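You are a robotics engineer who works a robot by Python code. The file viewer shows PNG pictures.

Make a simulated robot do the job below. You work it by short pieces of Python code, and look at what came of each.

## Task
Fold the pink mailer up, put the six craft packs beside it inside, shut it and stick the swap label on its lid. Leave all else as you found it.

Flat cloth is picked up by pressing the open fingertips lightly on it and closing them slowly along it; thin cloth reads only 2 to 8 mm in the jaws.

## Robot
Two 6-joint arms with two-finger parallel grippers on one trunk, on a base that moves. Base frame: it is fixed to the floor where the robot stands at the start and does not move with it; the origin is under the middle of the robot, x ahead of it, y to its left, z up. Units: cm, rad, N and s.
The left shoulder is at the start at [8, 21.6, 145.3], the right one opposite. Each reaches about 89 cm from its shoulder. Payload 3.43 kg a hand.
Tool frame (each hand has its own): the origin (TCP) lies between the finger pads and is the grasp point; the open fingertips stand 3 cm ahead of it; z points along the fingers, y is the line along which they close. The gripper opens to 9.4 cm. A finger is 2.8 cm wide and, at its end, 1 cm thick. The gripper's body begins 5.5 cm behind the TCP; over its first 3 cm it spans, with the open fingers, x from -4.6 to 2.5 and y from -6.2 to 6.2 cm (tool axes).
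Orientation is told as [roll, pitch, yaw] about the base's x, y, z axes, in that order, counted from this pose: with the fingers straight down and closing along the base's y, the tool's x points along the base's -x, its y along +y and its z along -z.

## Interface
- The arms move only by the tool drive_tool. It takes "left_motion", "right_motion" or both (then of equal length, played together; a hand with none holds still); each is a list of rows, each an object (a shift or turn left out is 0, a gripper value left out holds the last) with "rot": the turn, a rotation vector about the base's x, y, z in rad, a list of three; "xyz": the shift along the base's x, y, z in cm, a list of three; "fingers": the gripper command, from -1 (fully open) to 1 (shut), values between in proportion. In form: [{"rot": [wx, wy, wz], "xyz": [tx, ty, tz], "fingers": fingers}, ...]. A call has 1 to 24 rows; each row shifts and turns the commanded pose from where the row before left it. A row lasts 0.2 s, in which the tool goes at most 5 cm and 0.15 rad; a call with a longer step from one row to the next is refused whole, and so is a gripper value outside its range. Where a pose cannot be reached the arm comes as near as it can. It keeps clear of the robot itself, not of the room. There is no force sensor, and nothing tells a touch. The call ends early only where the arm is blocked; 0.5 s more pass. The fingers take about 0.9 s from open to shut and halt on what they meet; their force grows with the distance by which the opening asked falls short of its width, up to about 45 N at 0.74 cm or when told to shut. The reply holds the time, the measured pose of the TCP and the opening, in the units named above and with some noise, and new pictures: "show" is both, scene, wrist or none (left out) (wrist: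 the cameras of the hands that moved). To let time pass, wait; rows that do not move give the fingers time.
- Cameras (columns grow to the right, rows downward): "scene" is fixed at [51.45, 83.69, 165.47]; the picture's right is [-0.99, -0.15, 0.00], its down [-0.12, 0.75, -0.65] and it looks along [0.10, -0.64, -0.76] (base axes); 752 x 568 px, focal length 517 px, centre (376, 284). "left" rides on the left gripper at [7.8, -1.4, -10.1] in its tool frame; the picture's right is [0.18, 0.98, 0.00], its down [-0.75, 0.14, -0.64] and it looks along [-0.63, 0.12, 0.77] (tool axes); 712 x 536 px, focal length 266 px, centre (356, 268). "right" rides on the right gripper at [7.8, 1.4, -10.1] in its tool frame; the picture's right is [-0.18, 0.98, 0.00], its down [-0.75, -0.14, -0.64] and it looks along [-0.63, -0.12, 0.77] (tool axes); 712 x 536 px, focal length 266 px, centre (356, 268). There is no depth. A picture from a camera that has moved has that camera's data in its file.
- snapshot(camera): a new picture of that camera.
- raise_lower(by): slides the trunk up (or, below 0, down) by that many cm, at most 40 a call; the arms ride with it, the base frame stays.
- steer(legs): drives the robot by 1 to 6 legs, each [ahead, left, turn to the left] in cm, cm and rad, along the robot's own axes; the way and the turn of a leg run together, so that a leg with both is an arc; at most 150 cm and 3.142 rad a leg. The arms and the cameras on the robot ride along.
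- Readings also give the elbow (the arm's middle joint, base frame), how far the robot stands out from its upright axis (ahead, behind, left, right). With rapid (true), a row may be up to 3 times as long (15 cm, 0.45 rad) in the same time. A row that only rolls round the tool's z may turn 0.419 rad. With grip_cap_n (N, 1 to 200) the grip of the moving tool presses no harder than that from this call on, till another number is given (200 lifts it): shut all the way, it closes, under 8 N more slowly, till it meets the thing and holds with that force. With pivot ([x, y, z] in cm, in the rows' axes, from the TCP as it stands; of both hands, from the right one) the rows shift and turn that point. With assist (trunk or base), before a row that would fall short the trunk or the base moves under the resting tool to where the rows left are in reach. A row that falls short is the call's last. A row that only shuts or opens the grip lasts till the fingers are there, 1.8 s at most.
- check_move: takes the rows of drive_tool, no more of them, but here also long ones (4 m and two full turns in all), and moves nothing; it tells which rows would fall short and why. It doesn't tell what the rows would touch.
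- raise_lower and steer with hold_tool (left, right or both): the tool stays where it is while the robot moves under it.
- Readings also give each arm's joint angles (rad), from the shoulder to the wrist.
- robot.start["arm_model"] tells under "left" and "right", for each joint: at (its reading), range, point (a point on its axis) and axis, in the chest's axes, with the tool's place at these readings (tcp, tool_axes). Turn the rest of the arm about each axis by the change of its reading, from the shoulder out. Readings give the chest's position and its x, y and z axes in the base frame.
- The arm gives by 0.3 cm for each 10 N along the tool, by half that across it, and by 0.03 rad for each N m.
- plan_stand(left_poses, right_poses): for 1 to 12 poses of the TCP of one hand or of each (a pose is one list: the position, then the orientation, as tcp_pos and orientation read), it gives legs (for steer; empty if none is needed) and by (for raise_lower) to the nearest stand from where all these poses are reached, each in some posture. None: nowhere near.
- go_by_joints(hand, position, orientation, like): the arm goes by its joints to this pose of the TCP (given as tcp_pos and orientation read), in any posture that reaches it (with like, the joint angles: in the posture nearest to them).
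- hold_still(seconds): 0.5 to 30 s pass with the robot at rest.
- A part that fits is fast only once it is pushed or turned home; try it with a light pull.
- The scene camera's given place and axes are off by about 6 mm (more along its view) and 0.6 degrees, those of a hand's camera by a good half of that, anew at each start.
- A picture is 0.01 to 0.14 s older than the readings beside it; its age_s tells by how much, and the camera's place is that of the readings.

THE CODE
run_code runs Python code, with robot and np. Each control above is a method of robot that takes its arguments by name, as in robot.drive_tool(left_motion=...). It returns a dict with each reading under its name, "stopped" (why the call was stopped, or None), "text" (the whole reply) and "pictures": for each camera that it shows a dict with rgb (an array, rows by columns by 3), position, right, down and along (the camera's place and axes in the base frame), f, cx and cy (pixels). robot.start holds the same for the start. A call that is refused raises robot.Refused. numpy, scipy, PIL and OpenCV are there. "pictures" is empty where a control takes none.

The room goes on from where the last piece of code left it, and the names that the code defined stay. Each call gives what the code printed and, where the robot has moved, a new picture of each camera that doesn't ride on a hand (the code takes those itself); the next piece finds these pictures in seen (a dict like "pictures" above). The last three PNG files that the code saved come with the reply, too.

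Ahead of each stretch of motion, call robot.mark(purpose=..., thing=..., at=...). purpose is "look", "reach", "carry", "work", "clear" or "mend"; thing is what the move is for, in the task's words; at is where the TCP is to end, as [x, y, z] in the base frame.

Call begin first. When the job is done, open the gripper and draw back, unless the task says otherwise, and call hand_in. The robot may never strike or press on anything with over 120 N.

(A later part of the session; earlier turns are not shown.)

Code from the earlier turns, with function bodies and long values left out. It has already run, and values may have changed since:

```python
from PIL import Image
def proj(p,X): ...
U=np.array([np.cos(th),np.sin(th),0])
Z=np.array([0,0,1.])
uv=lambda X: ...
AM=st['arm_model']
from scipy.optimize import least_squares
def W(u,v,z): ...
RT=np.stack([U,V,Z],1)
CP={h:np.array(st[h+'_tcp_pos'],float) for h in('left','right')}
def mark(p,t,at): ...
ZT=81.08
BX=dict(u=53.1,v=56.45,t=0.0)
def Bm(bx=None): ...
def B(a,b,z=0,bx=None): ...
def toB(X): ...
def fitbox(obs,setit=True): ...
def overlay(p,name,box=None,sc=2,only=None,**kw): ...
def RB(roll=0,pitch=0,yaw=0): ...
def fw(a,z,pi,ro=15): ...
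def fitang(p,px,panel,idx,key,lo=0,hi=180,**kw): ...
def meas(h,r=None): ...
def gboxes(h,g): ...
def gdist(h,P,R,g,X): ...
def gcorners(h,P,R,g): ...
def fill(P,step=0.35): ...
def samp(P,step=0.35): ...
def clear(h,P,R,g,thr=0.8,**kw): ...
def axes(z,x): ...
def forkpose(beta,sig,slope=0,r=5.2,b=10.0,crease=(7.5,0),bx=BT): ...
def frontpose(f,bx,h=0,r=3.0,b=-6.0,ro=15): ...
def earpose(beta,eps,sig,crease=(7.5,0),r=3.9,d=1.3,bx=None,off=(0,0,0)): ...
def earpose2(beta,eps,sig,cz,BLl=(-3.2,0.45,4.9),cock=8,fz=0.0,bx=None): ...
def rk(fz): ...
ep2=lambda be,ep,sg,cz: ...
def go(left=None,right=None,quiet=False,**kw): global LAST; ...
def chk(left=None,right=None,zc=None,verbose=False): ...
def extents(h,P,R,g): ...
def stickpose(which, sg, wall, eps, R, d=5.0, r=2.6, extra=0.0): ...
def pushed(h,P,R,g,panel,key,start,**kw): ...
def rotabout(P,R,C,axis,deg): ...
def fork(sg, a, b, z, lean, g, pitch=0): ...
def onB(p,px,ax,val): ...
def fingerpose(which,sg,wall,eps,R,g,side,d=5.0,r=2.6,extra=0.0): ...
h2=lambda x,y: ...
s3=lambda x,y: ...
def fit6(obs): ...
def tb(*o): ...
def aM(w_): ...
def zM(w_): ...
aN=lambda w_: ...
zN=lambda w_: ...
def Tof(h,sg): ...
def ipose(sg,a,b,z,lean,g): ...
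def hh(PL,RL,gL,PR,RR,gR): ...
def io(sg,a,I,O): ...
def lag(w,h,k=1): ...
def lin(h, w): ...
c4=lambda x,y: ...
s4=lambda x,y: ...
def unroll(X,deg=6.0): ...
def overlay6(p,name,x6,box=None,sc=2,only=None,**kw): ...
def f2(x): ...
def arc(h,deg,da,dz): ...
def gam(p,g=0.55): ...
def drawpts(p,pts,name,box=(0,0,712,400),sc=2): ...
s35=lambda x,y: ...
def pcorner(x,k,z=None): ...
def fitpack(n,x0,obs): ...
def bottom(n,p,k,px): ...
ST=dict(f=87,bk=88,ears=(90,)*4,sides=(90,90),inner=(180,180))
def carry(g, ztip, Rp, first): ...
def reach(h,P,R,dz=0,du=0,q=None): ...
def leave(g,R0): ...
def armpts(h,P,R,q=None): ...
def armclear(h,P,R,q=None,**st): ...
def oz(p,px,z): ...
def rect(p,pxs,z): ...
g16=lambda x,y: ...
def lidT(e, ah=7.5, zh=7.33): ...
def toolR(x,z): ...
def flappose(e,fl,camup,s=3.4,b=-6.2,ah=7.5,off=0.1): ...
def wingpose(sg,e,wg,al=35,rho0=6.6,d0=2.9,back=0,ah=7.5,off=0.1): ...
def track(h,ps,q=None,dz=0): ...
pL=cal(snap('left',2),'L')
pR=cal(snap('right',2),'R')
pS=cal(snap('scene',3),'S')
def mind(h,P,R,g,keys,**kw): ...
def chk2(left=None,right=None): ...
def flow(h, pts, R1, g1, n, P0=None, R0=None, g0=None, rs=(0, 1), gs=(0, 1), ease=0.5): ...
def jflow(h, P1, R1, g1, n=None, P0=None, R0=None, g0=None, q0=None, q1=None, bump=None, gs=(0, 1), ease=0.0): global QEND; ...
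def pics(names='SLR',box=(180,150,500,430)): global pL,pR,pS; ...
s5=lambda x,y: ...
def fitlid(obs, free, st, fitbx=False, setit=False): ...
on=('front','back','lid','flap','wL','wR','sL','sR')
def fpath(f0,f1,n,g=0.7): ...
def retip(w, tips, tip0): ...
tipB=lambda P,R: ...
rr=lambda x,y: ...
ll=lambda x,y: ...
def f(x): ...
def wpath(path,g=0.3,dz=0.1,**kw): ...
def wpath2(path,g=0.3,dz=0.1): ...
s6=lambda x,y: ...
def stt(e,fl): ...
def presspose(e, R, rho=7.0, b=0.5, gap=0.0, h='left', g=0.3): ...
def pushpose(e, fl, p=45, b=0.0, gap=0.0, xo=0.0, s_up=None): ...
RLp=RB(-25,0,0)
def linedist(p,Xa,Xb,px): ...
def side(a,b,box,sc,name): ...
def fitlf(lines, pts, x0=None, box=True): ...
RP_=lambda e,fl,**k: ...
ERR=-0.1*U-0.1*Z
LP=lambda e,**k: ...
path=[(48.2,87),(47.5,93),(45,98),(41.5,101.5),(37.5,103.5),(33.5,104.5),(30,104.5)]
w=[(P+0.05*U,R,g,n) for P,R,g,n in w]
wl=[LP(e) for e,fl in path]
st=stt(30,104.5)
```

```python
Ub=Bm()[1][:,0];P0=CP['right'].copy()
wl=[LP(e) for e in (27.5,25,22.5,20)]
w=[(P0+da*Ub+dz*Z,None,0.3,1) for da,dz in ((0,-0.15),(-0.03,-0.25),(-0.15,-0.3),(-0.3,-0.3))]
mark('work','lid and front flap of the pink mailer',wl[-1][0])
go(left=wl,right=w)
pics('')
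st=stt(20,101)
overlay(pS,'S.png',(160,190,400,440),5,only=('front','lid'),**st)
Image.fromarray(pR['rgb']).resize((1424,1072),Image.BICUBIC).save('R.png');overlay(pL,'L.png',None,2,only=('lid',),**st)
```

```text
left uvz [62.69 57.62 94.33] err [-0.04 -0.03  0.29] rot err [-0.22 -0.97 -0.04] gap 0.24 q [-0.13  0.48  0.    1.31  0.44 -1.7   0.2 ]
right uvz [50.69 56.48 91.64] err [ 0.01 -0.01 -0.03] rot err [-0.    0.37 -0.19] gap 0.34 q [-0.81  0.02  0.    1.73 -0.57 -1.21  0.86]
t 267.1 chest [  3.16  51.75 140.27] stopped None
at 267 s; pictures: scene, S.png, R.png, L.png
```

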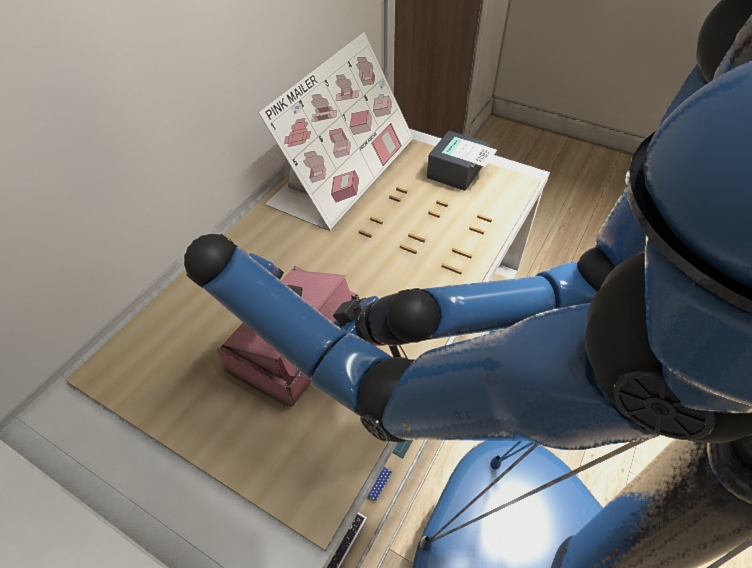

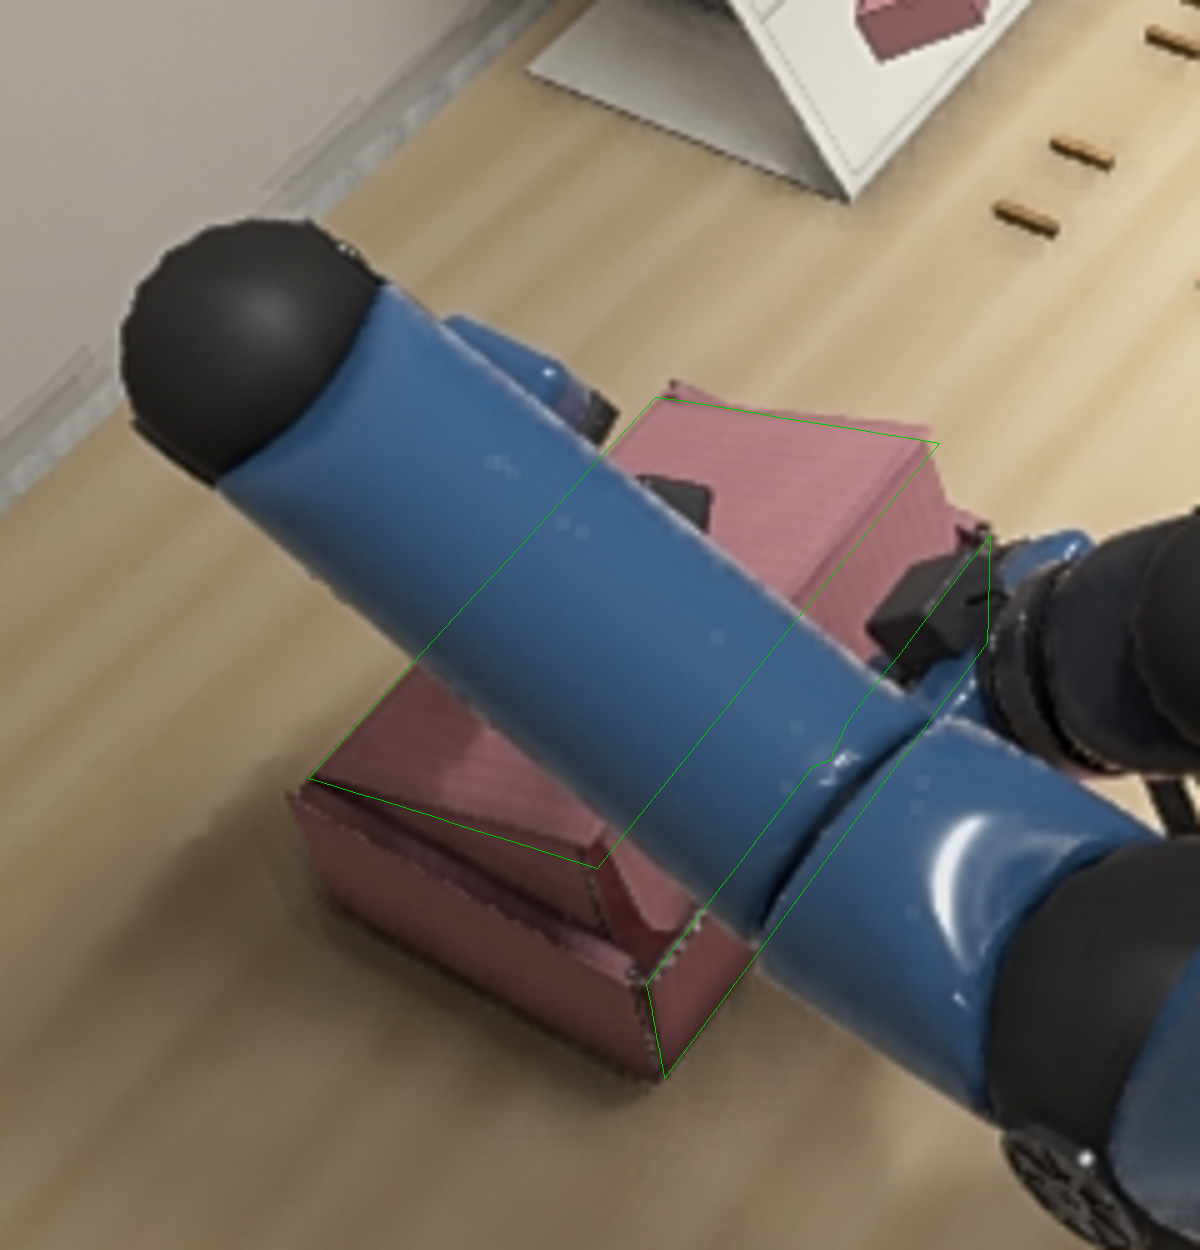

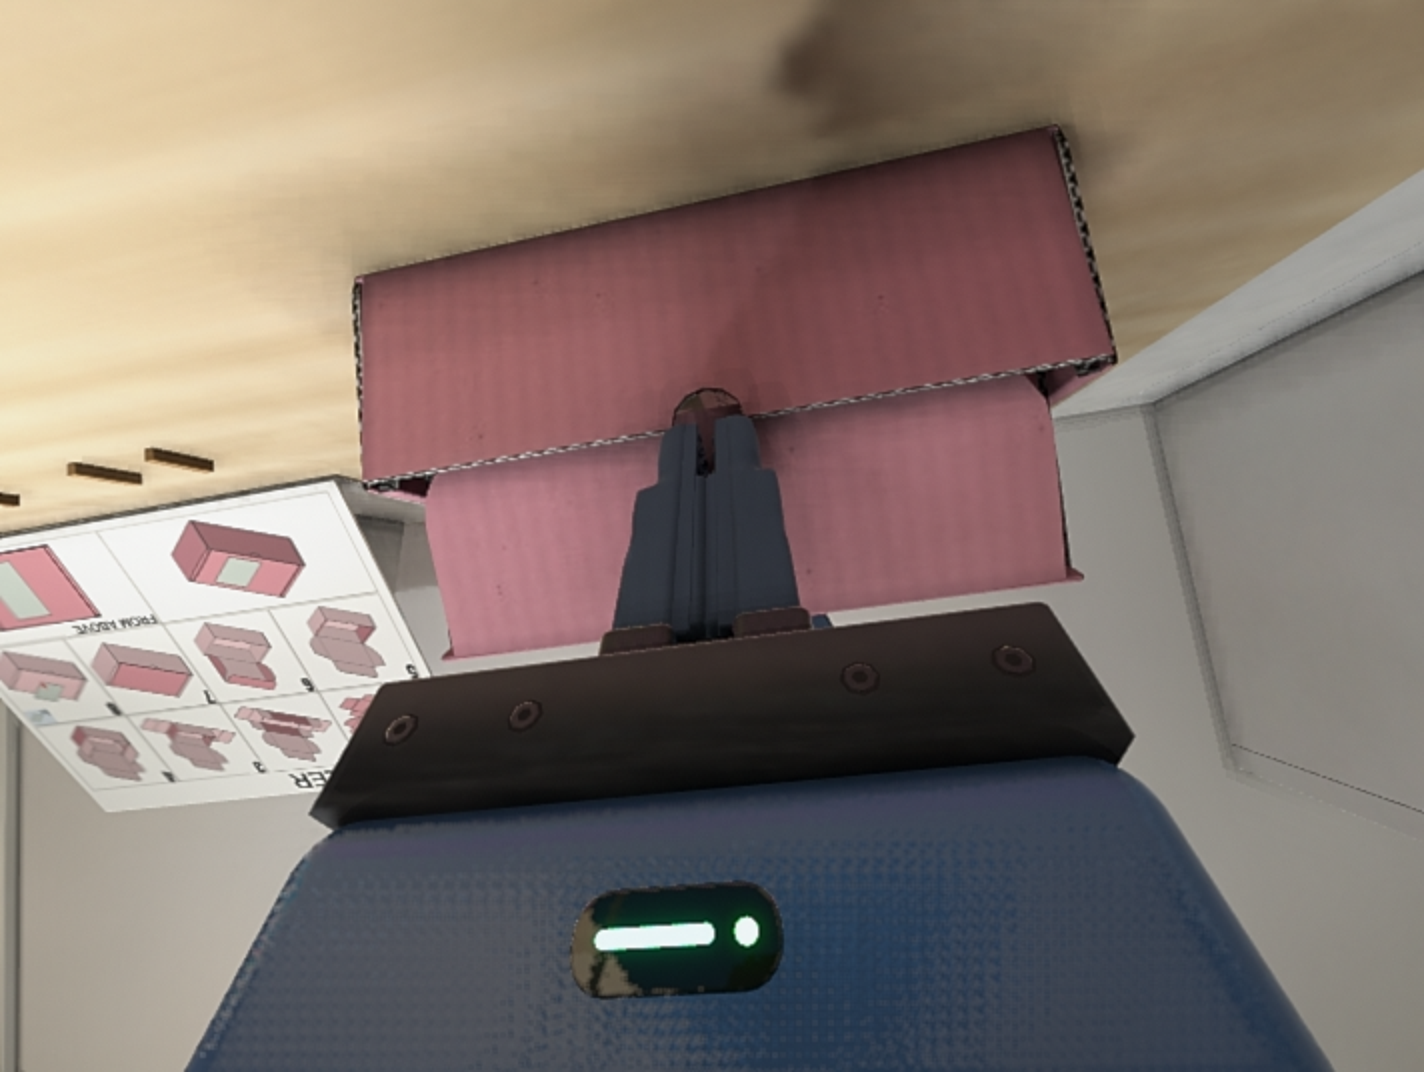

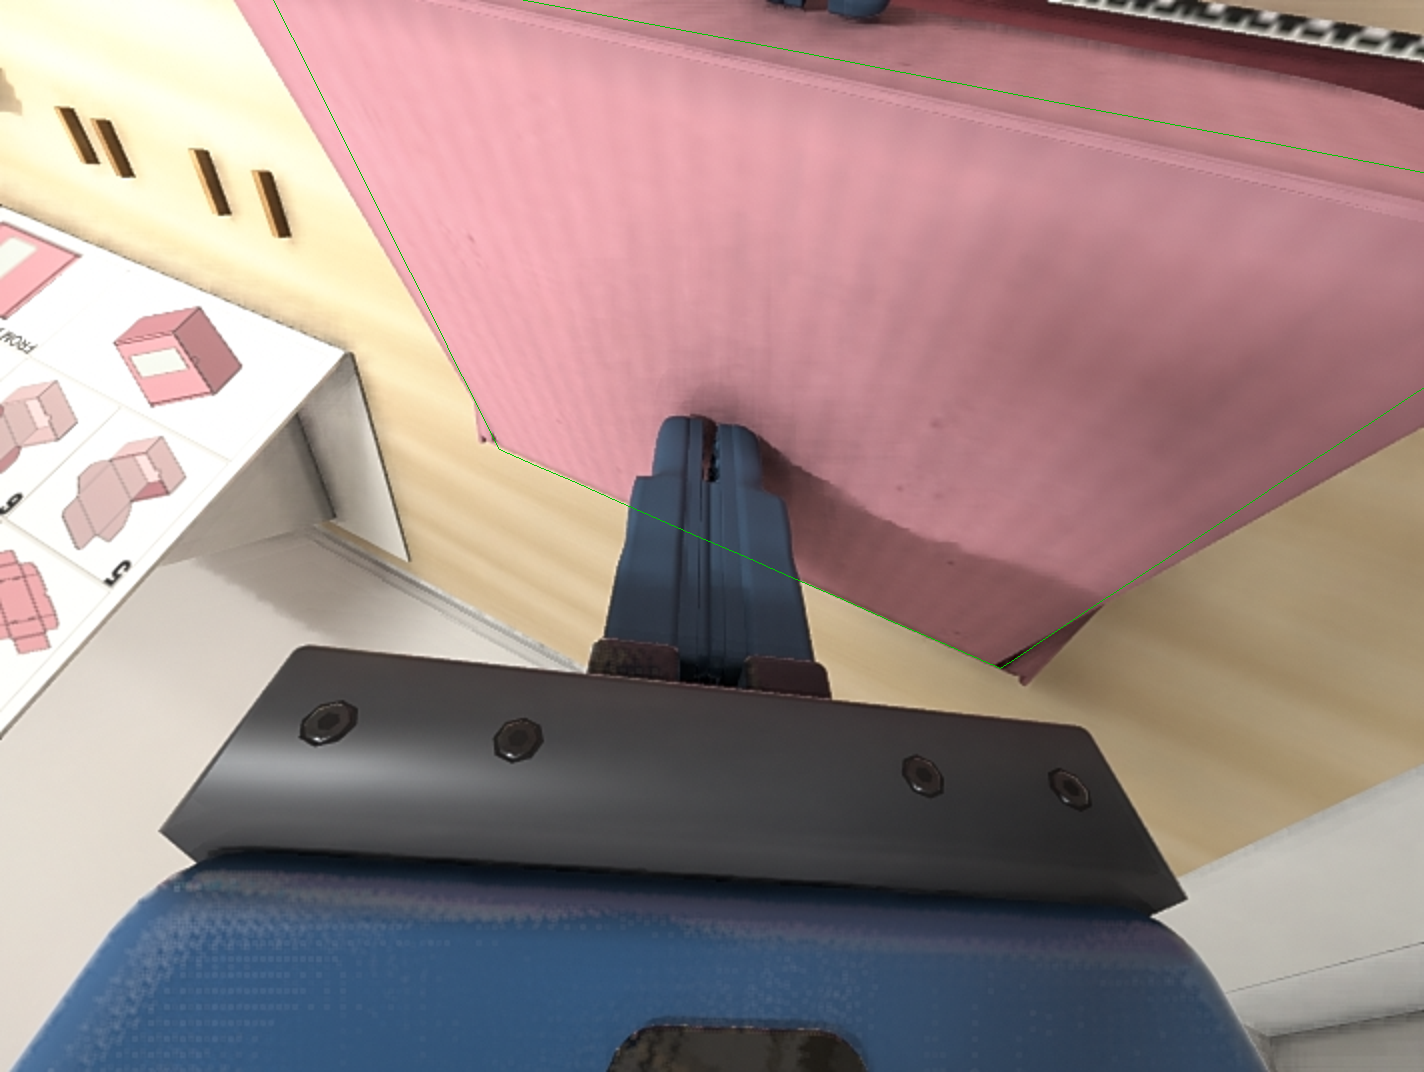

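```python
P0=CP['right'].copy()
wl=[LP(e) for e in (17,14,11,8,5,2,0)]
w=[(P0+da*Ub+dz*Z,None,0.3,1) for da,dz in ((-0.05,0),(-0.3,0),(-1.0,0.2),(-2.0,0.6),(-3.0,1.0),(-3.6,1.3),(-3.8,1.4))]
if chk(left=wl,right=w):
    mark('work','lid of the pink mailer',wl[-1][0])
    go(left=wl,right=w)
pics('')
st=stt(0,90)
overlay(pS,'S.png',(160,190,400,440),5,only=('front','lid'),**st)
Image.fromarray(pR['rgb']).resize((1424,1072),Image.BICUBIC).save('R.png');overlay(pL,'L.png',None,2,only=('lid',),**st)
```

```text
left 7 rows; max err 0.0 at 0 qmin [-0.14  0.39  0.    1.25  0.43 -1.69  0.18] qmax [-0.13  0.48  0.    1.36  0.44 -1.65  0.2 ] maxstep 0.11
right 7 rows; max err 0.0 at 4 qmin [-0.89 -0.04  0.    1.73 -0.61 -1.29  0.86] qmax [-0.81  0.02  0.    1.85 -0.58 -1.21  0.9 ] maxstep 0.03
every row is in reach
left uvz [59.72 57.58 91.78] err [-0.04 -0.1   0.12] rot err [-0.22 -0.74  0.13] gap 0.28 q [-0.14  0.38  0.    1.38  0.44 -1.67  0.2 ]
right uvz [46.96 56.38 93.1 ] err [ 0.09 -0.09  0.03] rot err [-0.04  0.02 -0.11] gap 0.34 q [-0.89 -0.04  0.    1.85 -0.6  -1.3   0.9 ]
t 269.6 chest [  3.24  51.75 140.27] stopped None
at 270 s; pictures: scene, S.png, R.png, L.png
```

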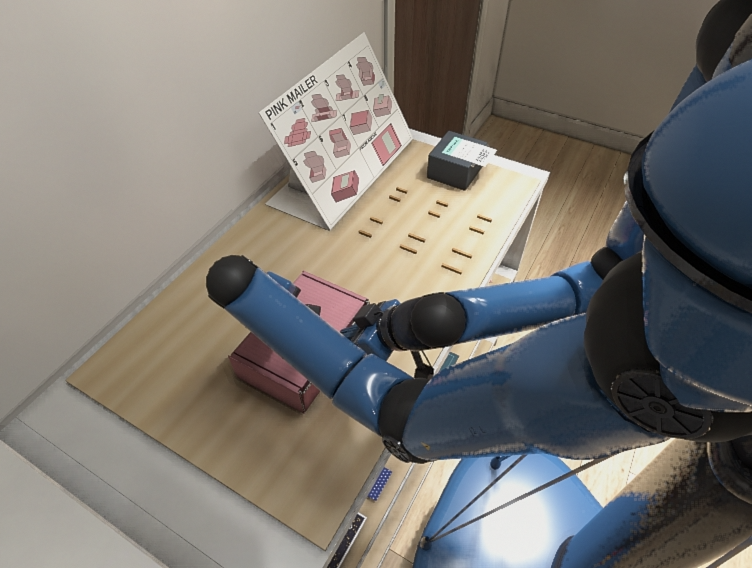

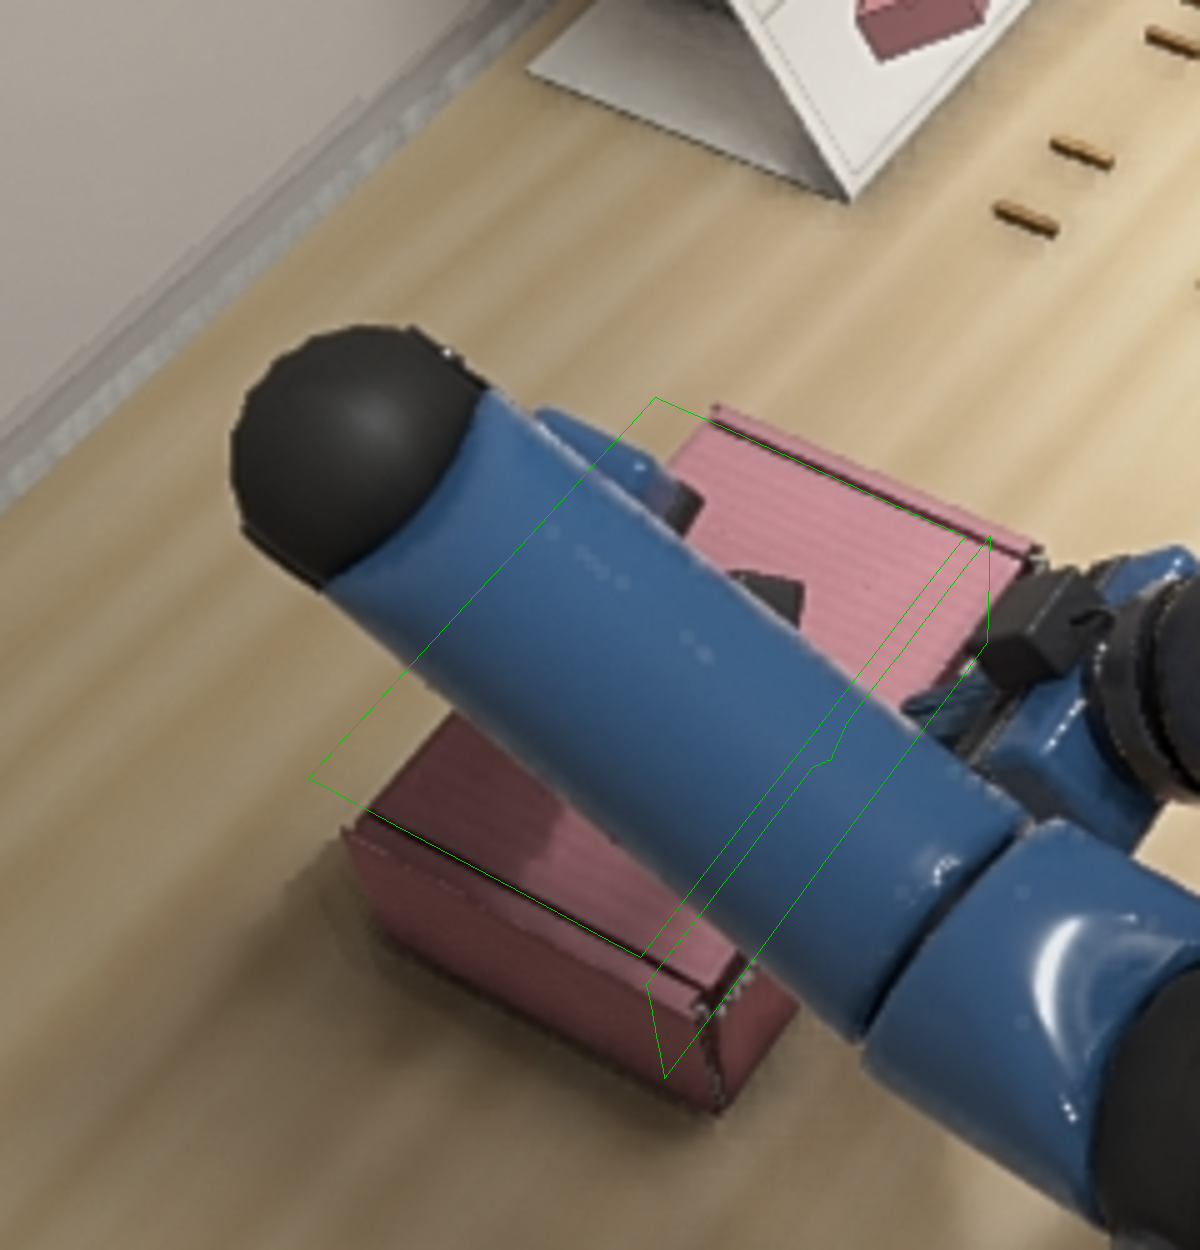

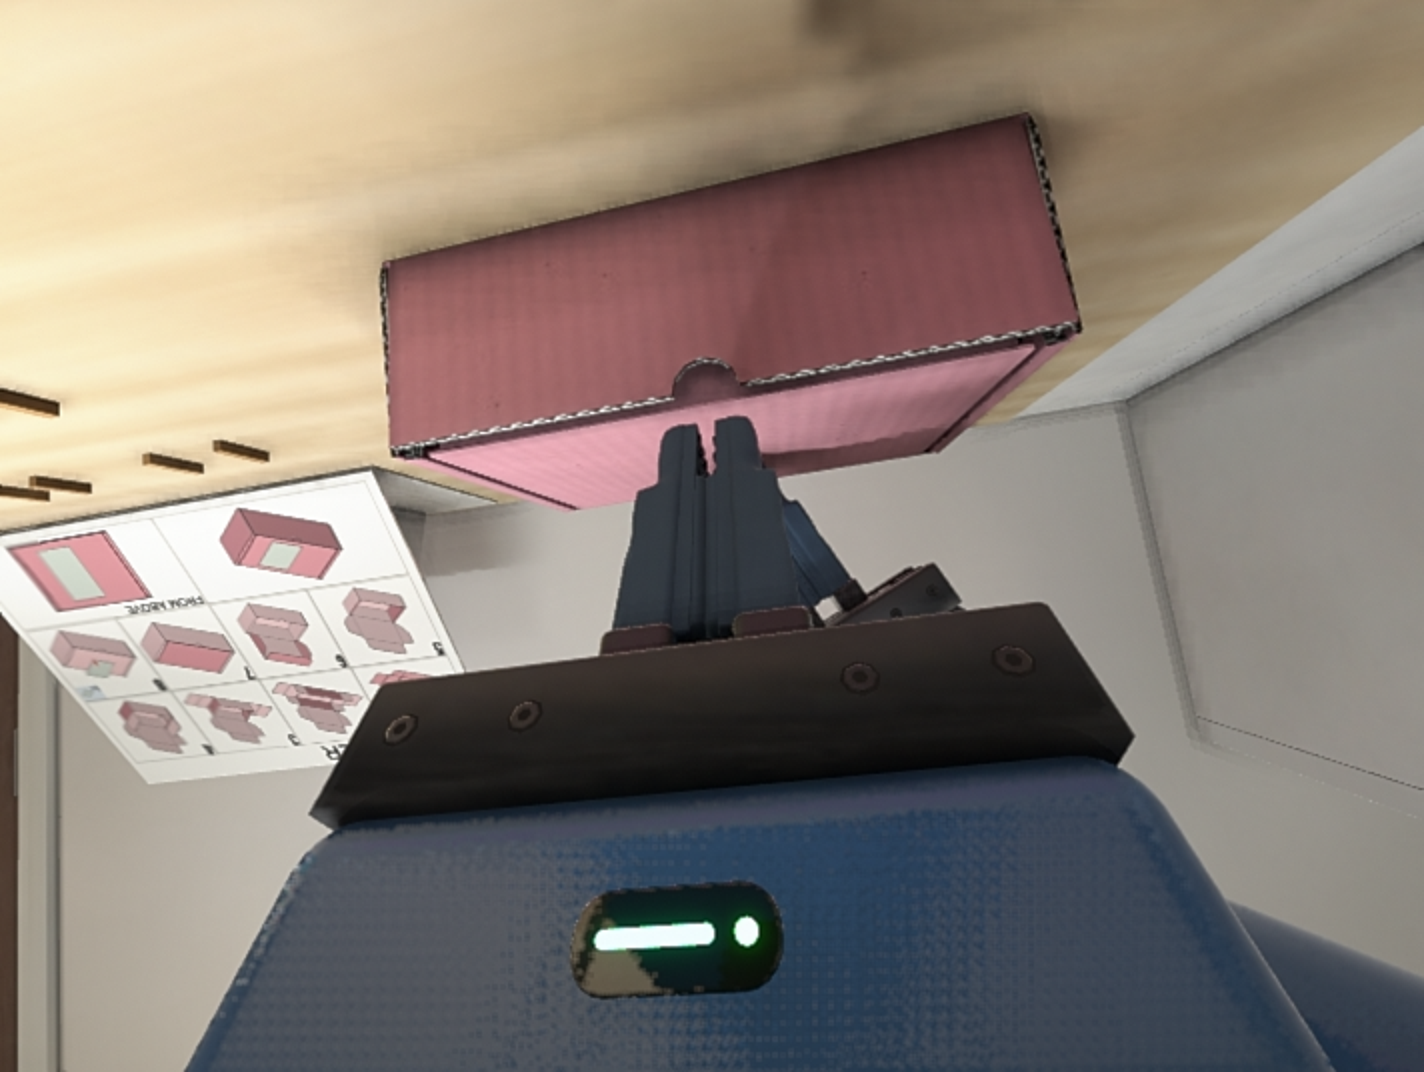

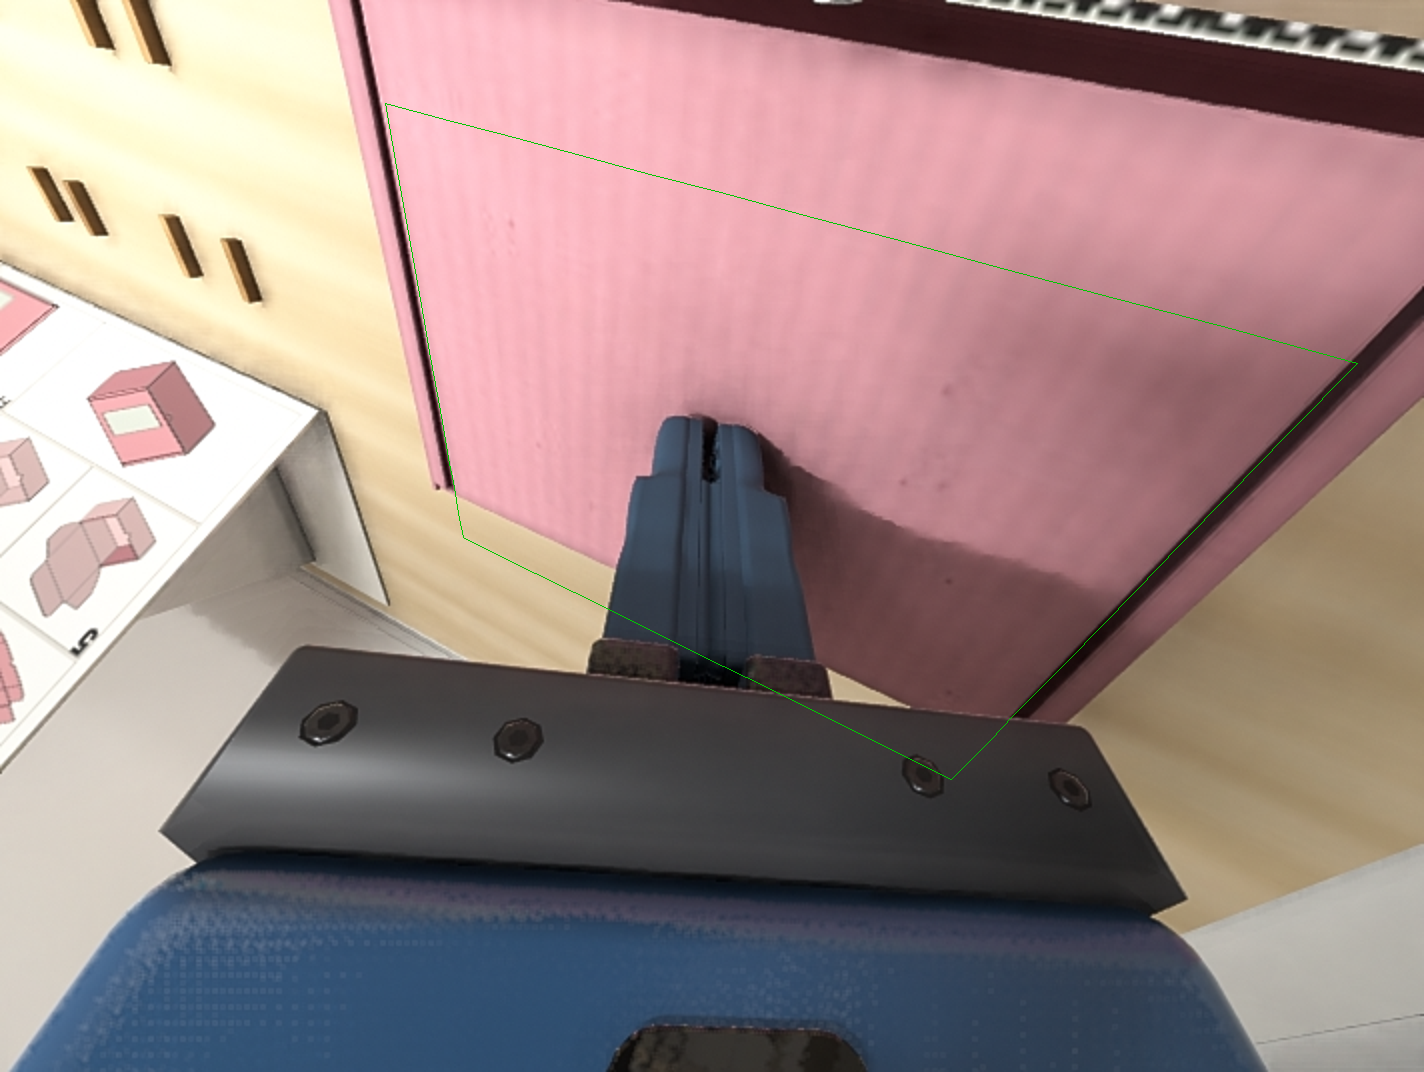

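```python
fitbox([(pR,(-7.55,-11.25,-0.1),h2(385,263)),(pR,(-7.55,11.25,-0.1),h2(1032,113)),(pR,(-7.95,-11.1,7.15),h2(392,452)),(pR,(-7.95,11.1,7.15),h2(1078,325)),(pL,(7.5,-11.3,7.4),h2(436,488)),(pS,(7.5,11.3,7.35),s6(343,830)),(pS,(7.5,-11.3,7.35),s6(716,405)),(pS,(-7.55,11.3,-0.1),s6(716,1112))])
print('lid front corner L',tb((pR,h2(1035,345)),(pS,s6(712,992))),'R',tb((pR,h2(428,457)),(pS,s6(1026,560))))
print('L tips',tipB(*meas('left')).round(2),'R tips',tipB(*meas('right')).round(2))
def onz(p,px,z): return toB(W(*oz(p,px,ZT+z))).round(2)
print('lid front edge',[onz(pL,h2(*q),7.48) for q in ((700,15),(1000,65),(1400,133))],'wall top inner',[onz(pL,h2(*q),7.18) for q in ((1000,10),(1400,68))],'hinge',[onz(pL,h2(*q),7.45) for q in ((460,495),(600,562),(880,695))])
Image.fromarray(pR['rgb']).crop((180,40,560,270)).resize((1520,920),Image.BICUBIC).save('R.png')
```

```text
box [58.45 56.28  0.19] res [ 0.3 -3.2 -1.2 -0.7  2.  -3.8  0.  -1.8 -1.5  0.6 -0.4 -2.7 -0.3 -1.5  0.6 -0.3]
lid front corner L (array([-7.54, 10.26,  7.31]), [array([ 3.8, -3.6]), array([-0.2, -1.6])]) R (array([ -7.66, -10.13,   7.68]), [array([ 0.3, -0.1]), array([ 0.1, -0.1])])
L tips [1.3  0.02 7.99] R tips [-9.37  0.14  9.9 ]
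Traceback (most recent call last):
  File "code170", line 4, in onz
    def onz(p,px,z): return toB(W(*oz(p,px,ZT+z))).round(2)
                                   ~~^^^^^^^^^^^
  File "code124", line 1, in oz
    def oz(p,px,z): return uv(onz(p,*px,z)) if len(inspect.signature(onz).parameters)==4 else uv(onz(p,px,z))
                                                                                                 ~~~^^^^^^^^
  File "code170", line 4, in onz
    def onz(p,px,z): return toB(W(*oz(p,px,ZT+z))).round(2)
                                   ~~^^^^^^^^^^^
  File "code124", line 1, in oz
    def oz(p,px,z): return uv(onz(p,*px,z)) if len(inspect.signature(onz).parameters)==4 else uv(onz(p,px,z))
                                                   ~~~~~~~~~~~~~~~~~^^^^^
RecursionError: maximum recursion depth exceeded
at 270 s; pictures: none, as the robot has not moved
```

```python
def onz(p,x,y,z):
    d=np.array(p['along'])+np.array(p['right'])*(x-p['cx'])/p['f']+np.array(p['down'])*(y-p['cy'])/p['f'];o=np.array(p['position'],float);return o+d*(z-o[2])/d[2]
Xt=B(1,2,7.4);print('check',np.round(onz(pL,*proj(pL,Xt),Xt[2])-Xt,3))
def bz(p,px,z): return toB(onz(p,*px,ZT+z)).round(2)
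print('lid front edge',[bz(pL,h2(*q),7.48) for q in ((700,15),(1000,65),(1400,133))],'wall top inner',[bz(pL,h2(*q),7.18) for q in ((1000,10),(1400,68))],'hinge',[bz(pL,h2(*q),7.45) for q in ((460,495),(600,562),(880,695))])
Image.fromarray(pR['rgb']).crop((180,40,560,270)).resize((1520,920),Image.BICUBIC).save('R.png')
Image.fromarray(pS['rgb']).crop((410,115,520,205)).resize((1320,1080),Image.BICUBIC).save('S.png')
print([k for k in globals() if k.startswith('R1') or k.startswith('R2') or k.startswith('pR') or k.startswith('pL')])
```

```text
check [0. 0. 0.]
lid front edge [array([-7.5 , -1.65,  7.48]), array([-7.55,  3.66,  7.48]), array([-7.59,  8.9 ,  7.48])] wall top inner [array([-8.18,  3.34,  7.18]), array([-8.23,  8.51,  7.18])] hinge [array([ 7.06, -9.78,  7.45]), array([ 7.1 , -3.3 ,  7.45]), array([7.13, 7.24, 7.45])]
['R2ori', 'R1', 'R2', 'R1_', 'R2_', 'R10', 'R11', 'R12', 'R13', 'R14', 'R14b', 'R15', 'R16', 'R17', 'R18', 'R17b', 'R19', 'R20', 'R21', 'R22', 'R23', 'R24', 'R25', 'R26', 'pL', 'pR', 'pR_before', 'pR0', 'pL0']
at 270 s; pictures: R.png, S.png
```

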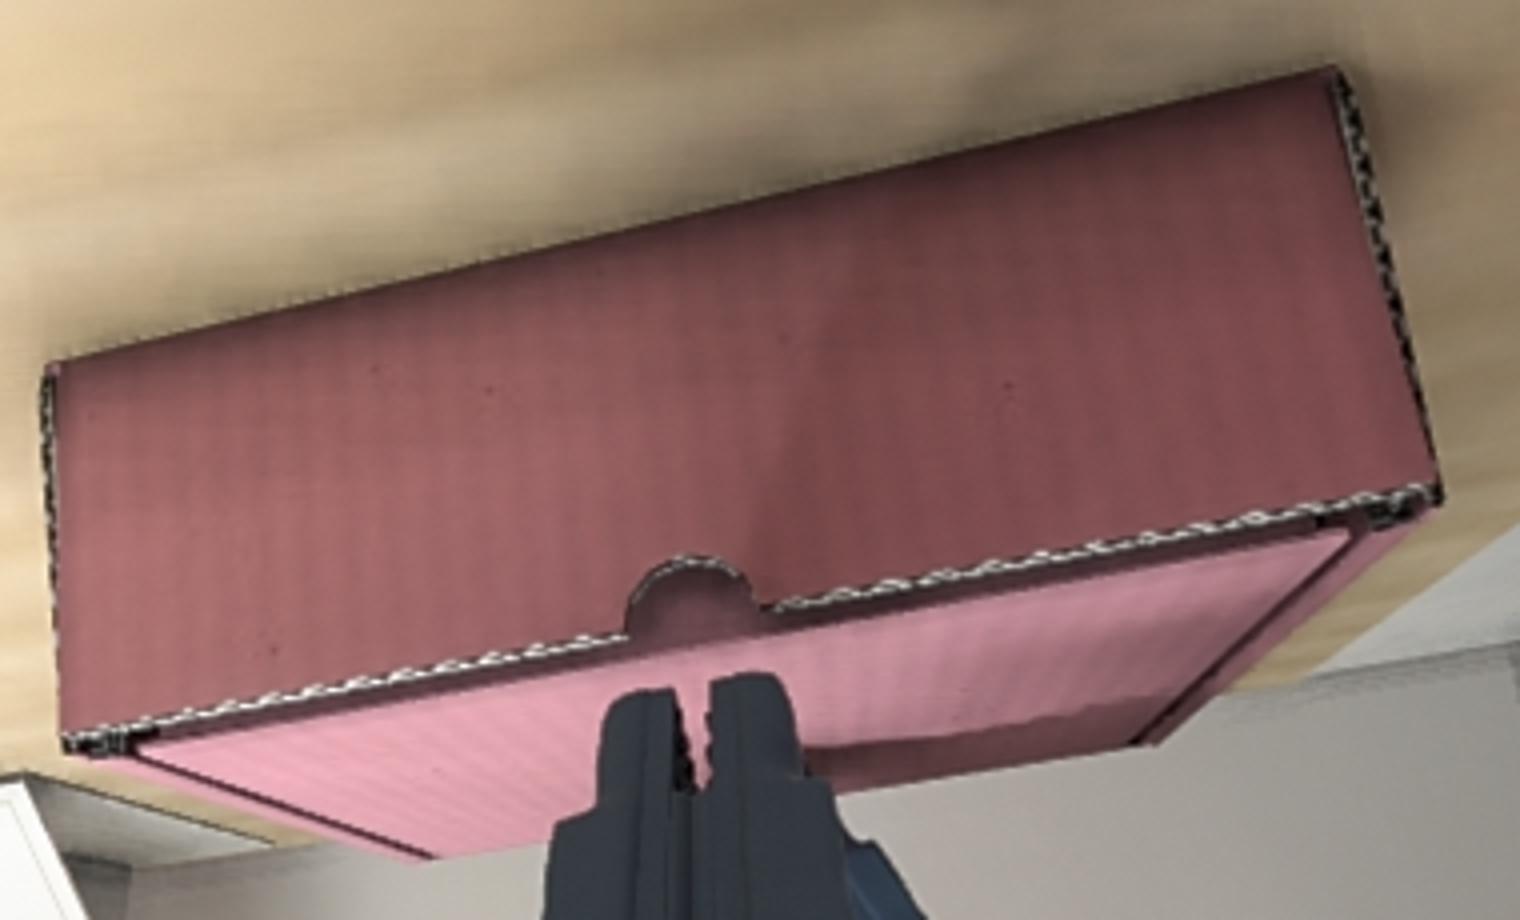

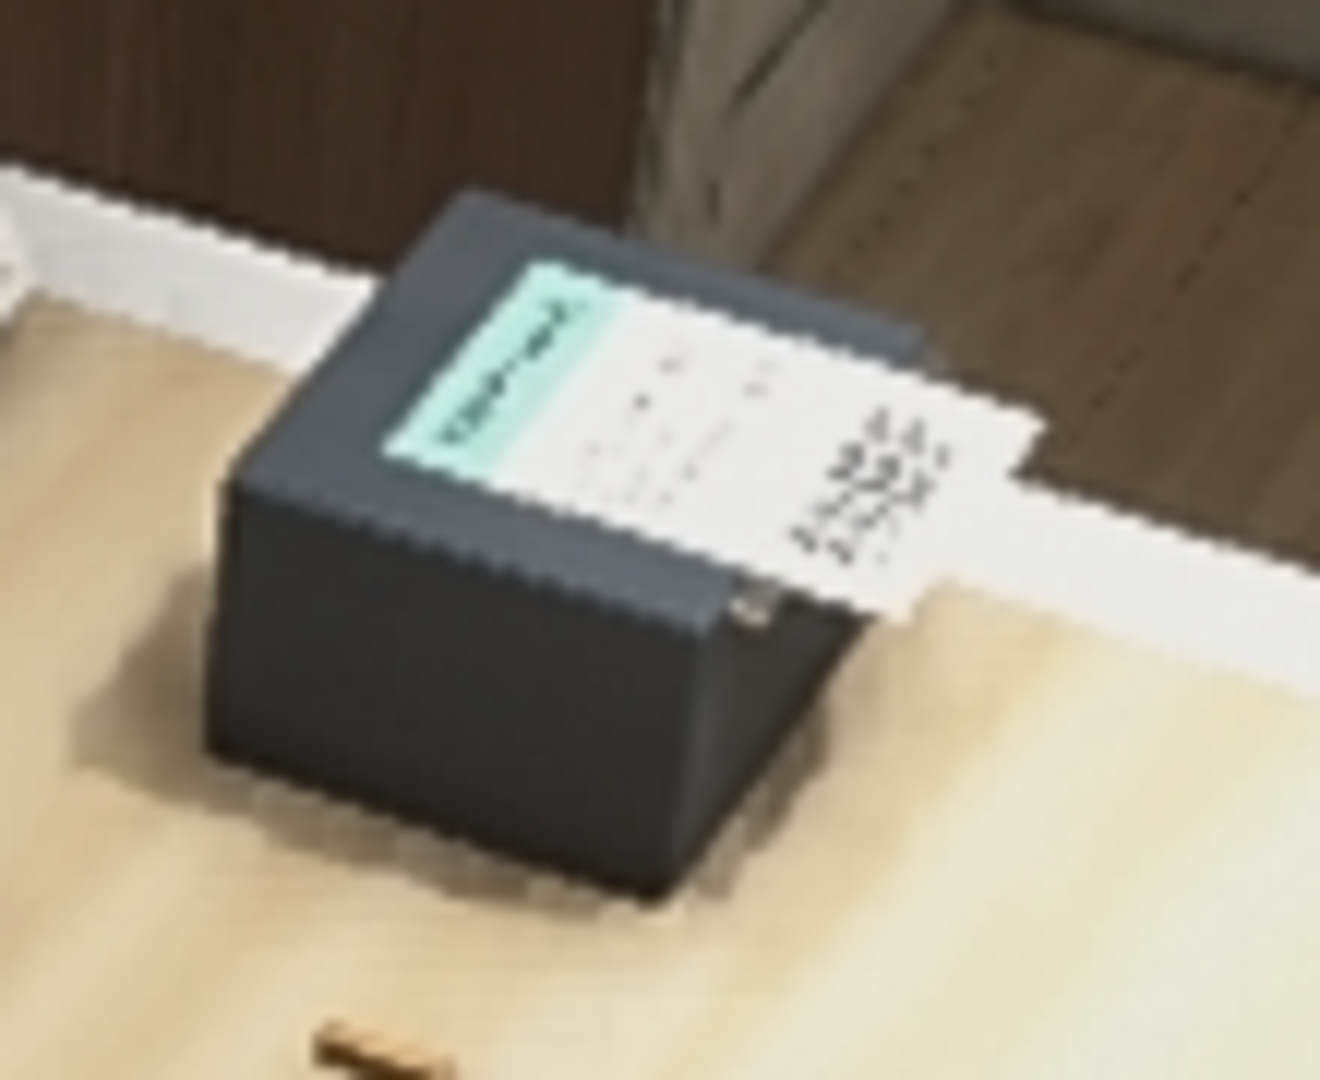

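```python
import cv2
Image.fromarray(pR['rgb']).crop((0,240,200,400)).resize((1400,1120),Image.BICUBIC).save('R.png')
for nm in ('R14','R15','R19','R21'):
    p=globals()[nm]
    if isinstance(p,dict): print(nm,uv(np.array(p['position'])).round(0))
im=Image.new('RGB',(1424,1072))
for i,nm in enumerate(('R14','R15','R19','R21')): im.paste(Image.fromarray(globals()[nm]['rgb']),((i%2)*712,(i//2)*536))
im.save('L.png')
def handH(pitch=0,yaw=0,side=1):
    # hand level, pointing inward, fingers closing vertically; side=+1: camera to the left. table axes
    p,y=np.radians(pitch),np.radians(yaw);z=np.array([np.cos(p)*np.cos(y),np.cos(p)*np.sin(y),-np.sin(p)]);x=side*np.array([-np.sin(y),np.cos(y),0])
    return RT@np.c_[x,np.cross(z,x),z]
atW=lambda u,v,z,R:W(u,v,z)-3*R[:,2]
for side in (1,-1):
  for yaw in (0,-15,15):
    for dz in (0,-10):
        print('side',side,'yaw',yaw,'dz',dz)
        Ra,Rb_=handH(0,yaw,side),handH(10,yaw,side)
        track('right',[('pre',(atW(43,-7.8,88.6,Ra),Ra)),('pick',(atW(48.8,-7.8,88.6,Ra),Ra))],q=[-1.0,0.2,0,1.2,1.5,-0.9,-1.5+1.5*side],dz=dz)
        track('right',[('place',(atW(54.5,54.2,90.2,Rb_),Rb_))],q=[-0.9,0,0,1.5,-1.5,-0.9,1.5+1.5*side],dz=dz)
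print(AM['right']['range'])
```

```text
R14 [ 43.  46. 103.]
R15 [36. 46. 92.]
R19 [63. 13. 98.]
R21 [52. -0. 98.]
side 1 yaw 0 dz 0
   r pre [ 1.35  0.23  0.    0.88  1.67 -1.38 -0.46] 0.0 elbow [ 14.  18. 106.] wrist [20. -8. 89.]
   r pick [ 1.21  0.3   0.    0.79  1.74 -1.26 -0.51] 0.0 elbow [ 16.  17. 107.] wrist [25. -8. 89.]
   r place [-0.85 -0.09  0.    1.56 -1.31 -0.84  3.  ] 2.2 elbow [ 11.  30. 104.] wrist [31. 54. 94.]
side 1 yaw 0 dz -10
   r pre [ 1.35  0.1   0.    1.39  1.59 -1.35 -0.08] 0.0 elbow [13. 23. 95.] wrist [20. -8. 89.]
   r pick [ 1.21  0.15  0.    1.33  1.6  -1.22 -0.09] 0.0 elbow [14. 22. 95.] wrist [25. -8. 89.]
   r place [-0.88 -0.12  0.    1.82 -1.25 -0.92  2.84] 0.0 elbow [11. 30. 94.] wrist [31. 54. 94.]
side 1 yaw -15 dz 0
   r pre [ 1.29  0.04  0.    1.13  1.8  -1.08 -0.45] 0.0 elbow [ 13.  25. 104.] wrist [20. -2. 89.]
   r pick [ 1.13  0.11  0.    1.05  1.9  -0.94 -0.52] 0.0 elbow [ 14.  23. 105.] wrist [26. -2. 89.]
   r place [-0.94  0.03  0.    1.46 -1.29 -1.16  3.  ] 3.5 elbow [ 14.  34. 104.] wrist [32. 60. 94.]
side 1 yaw -15 dz -10
   r pre [ 1.29 -0.06  0.    1.58  1.6  -1.03 -0.06] 0.0 elbow [12. 29. 94.] wrist [20. -2. 89.]
   r pick [ 1.13  0.    0.    1.52  1.62 -0.87 -0.07] 0.0 elbow [13. 27. 94.] wrist [26. -2. 89.]
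   r place [-0.96  0.03  0.    1.66 -1.34 -1.25  2.95] 0.0 elbow [14. 34. 94.] wrist [32. 60. 94.]
side 1 yaw 15 dz 0
   r pre [ 1.36  0.61  0.    0.22  1.53 -1.61 -0.74] 0.1 elbow [ 16.   7. 113.] wrist [ 20. -14.  89.]
   r pick [ 1.24  0.63  0.    0.22  1.61 -1.49 -0.72] 0.8 elbow [ 19.   7. 113.] wrist [ 26. -14.  89.]
   r place [-0.7  -0.18  0.    1.61 -1.36 -0.43  3.  ] 1.1 elbow [  9.  28. 104.] wrist [32. 48. 94.]
side 1 yaw 15 dz -10
   r pre [ 1.36  0.29  0.    1.14  1.56 -1.63 -0.14] 0.0 elbow [14. 16. 97.] wrist [ 20. -14.  89.]
   r pick [ 1.24  0.35  0.    1.06  1.58 -1.51 -0.17] 0.0 elbow [16. 15. 97.] wrist [ 26. -14.  89.]
   r place [-0.71 -0.22  0.    1.91 -0.99 -0.54  2.57] 0.0 elbow [ 8. 27. 94.] wrist [32. 48. 94.]
side -1 yaw 0 dz 0
   r pre [ 1.32  0.08  0.    1.35  1.38 -1.25 -3.  ] 7.2 elbow [ 13.  24. 104.] wrist [20. -8. 89.]
   r pick [ 1.17  0.12  0.    1.3   1.38 -1.1  -3.  ] 7.0 elbow [ 14.  23. 105.] wrist [25. -8. 89.]
   r place [-0.88 -0.08  0.    1.46 -1.5  -0.86  0.1 ] 0.0 elbow [ 12.  31. 104.] wrist [31. 54. 94.]
side -1 yaw 0 dz -10
   r pre [ 1.34  0.08  0.    1.52  1.48 -1.33 -3.  ] 2.8 elbow [13. 24. 94.] wrist [20. -8. 89.]
   r pick [ 1.2   0.12  0.    1.47  1.46 -1.19 -3.  ] 2.8 elbow [14. 23. 95.] wrist [25. -8. 89.]
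   r place [-0.88 -0.12  0.    1.82 -1.25 -0.92 -0.3 ] 0.0 elbow [11. 30. 94.] wrist [31. 54. 94.]
side -1 yaw -15 dz 0
   r pre [ 1.25 -0.05  0.    1.48  1.39 -0.94 -3.  ] 6.1 elbow [ 12.  28. 104.] wrist [20. -2. 89.]
   r pick [ 1.09  0.01  0.    1.41  1.39 -0.78 -3.  ] 5.8 elbow [ 13.  27. 104.] wrist [26. -2. 89.]
   r place [-0.96  0.07  0.    1.29 -1.46 -1.2   0.15] 0.0 elbow [ 15.  35. 104.] wrist [32. 60. 94.]
side -1 yaw -15 dz -10
   r pre [ 1.28 -0.07  0.    1.67  1.46 -1.02 -3.  ] 2.1 elbow [11. 29. 94.] wrist [20. -2. 89.]
   r pick [ 1.12 -0.01  0.    1.61  1.45 -0.86 -3.  ] 2.0 elbow [13. 27. 94.] wrist [26. -2. 89.]
   r place [-0.96  0.03  0.    1.66 -1.34 -1.25 -0.19] 0.0 elbow [14. 34. 94.] wrist [32. 60. 94.]
side -1 yaw 15 dz 0
   r pre [ 1.34  0.21  0.    1.21  1.36 -1.48 -3.  ] 8.6 elbow [ 14.  19. 106.] wrist [ 20. -14.  89.]
   r pick [ 1.21  0.25  0.    1.16  1.36 -1.34 -3.  ] 8.5 elbow [ 15.  19. 106.] wrist [ 26. -14.  89.]
   r place [-0.71 -0.18  0.    1.56 -1.57 -0.44  0.08] 0.0 elbow [  9.  28. 104.] wrist [32. 48. 94.]
side -1 yaw 15 dz -10
   r pre [ 1.36  0.23  0.    1.35  1.48 -1.59 -3.  ] 3.9 elbow [14. 19. 96.] wrist [ 20. -14.  89.]
   r pick [ 1.23  0.27  0.    1.3   1.47 -1.46 -3.  ] 4.0 elbow [15. 18. 96.] wrist [ 26. -14.  89.]
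   r place [-0.71 -0.22  0.    1.91 -0.99 -0.54 -0.57] 0.0 elbow [ 8. 27. 94.] wrist [32. 48. 94.]
[[-1.8675, 1.8675], [-1.15192, 2.16421], [0.0, 0.0], [0.03491, 2.56563], [-2.86234, 2.86234], [-2.00713, 2.00713], [-3.00197, 3.00197]]
at 270 s; pictures: R.png, L.png
```

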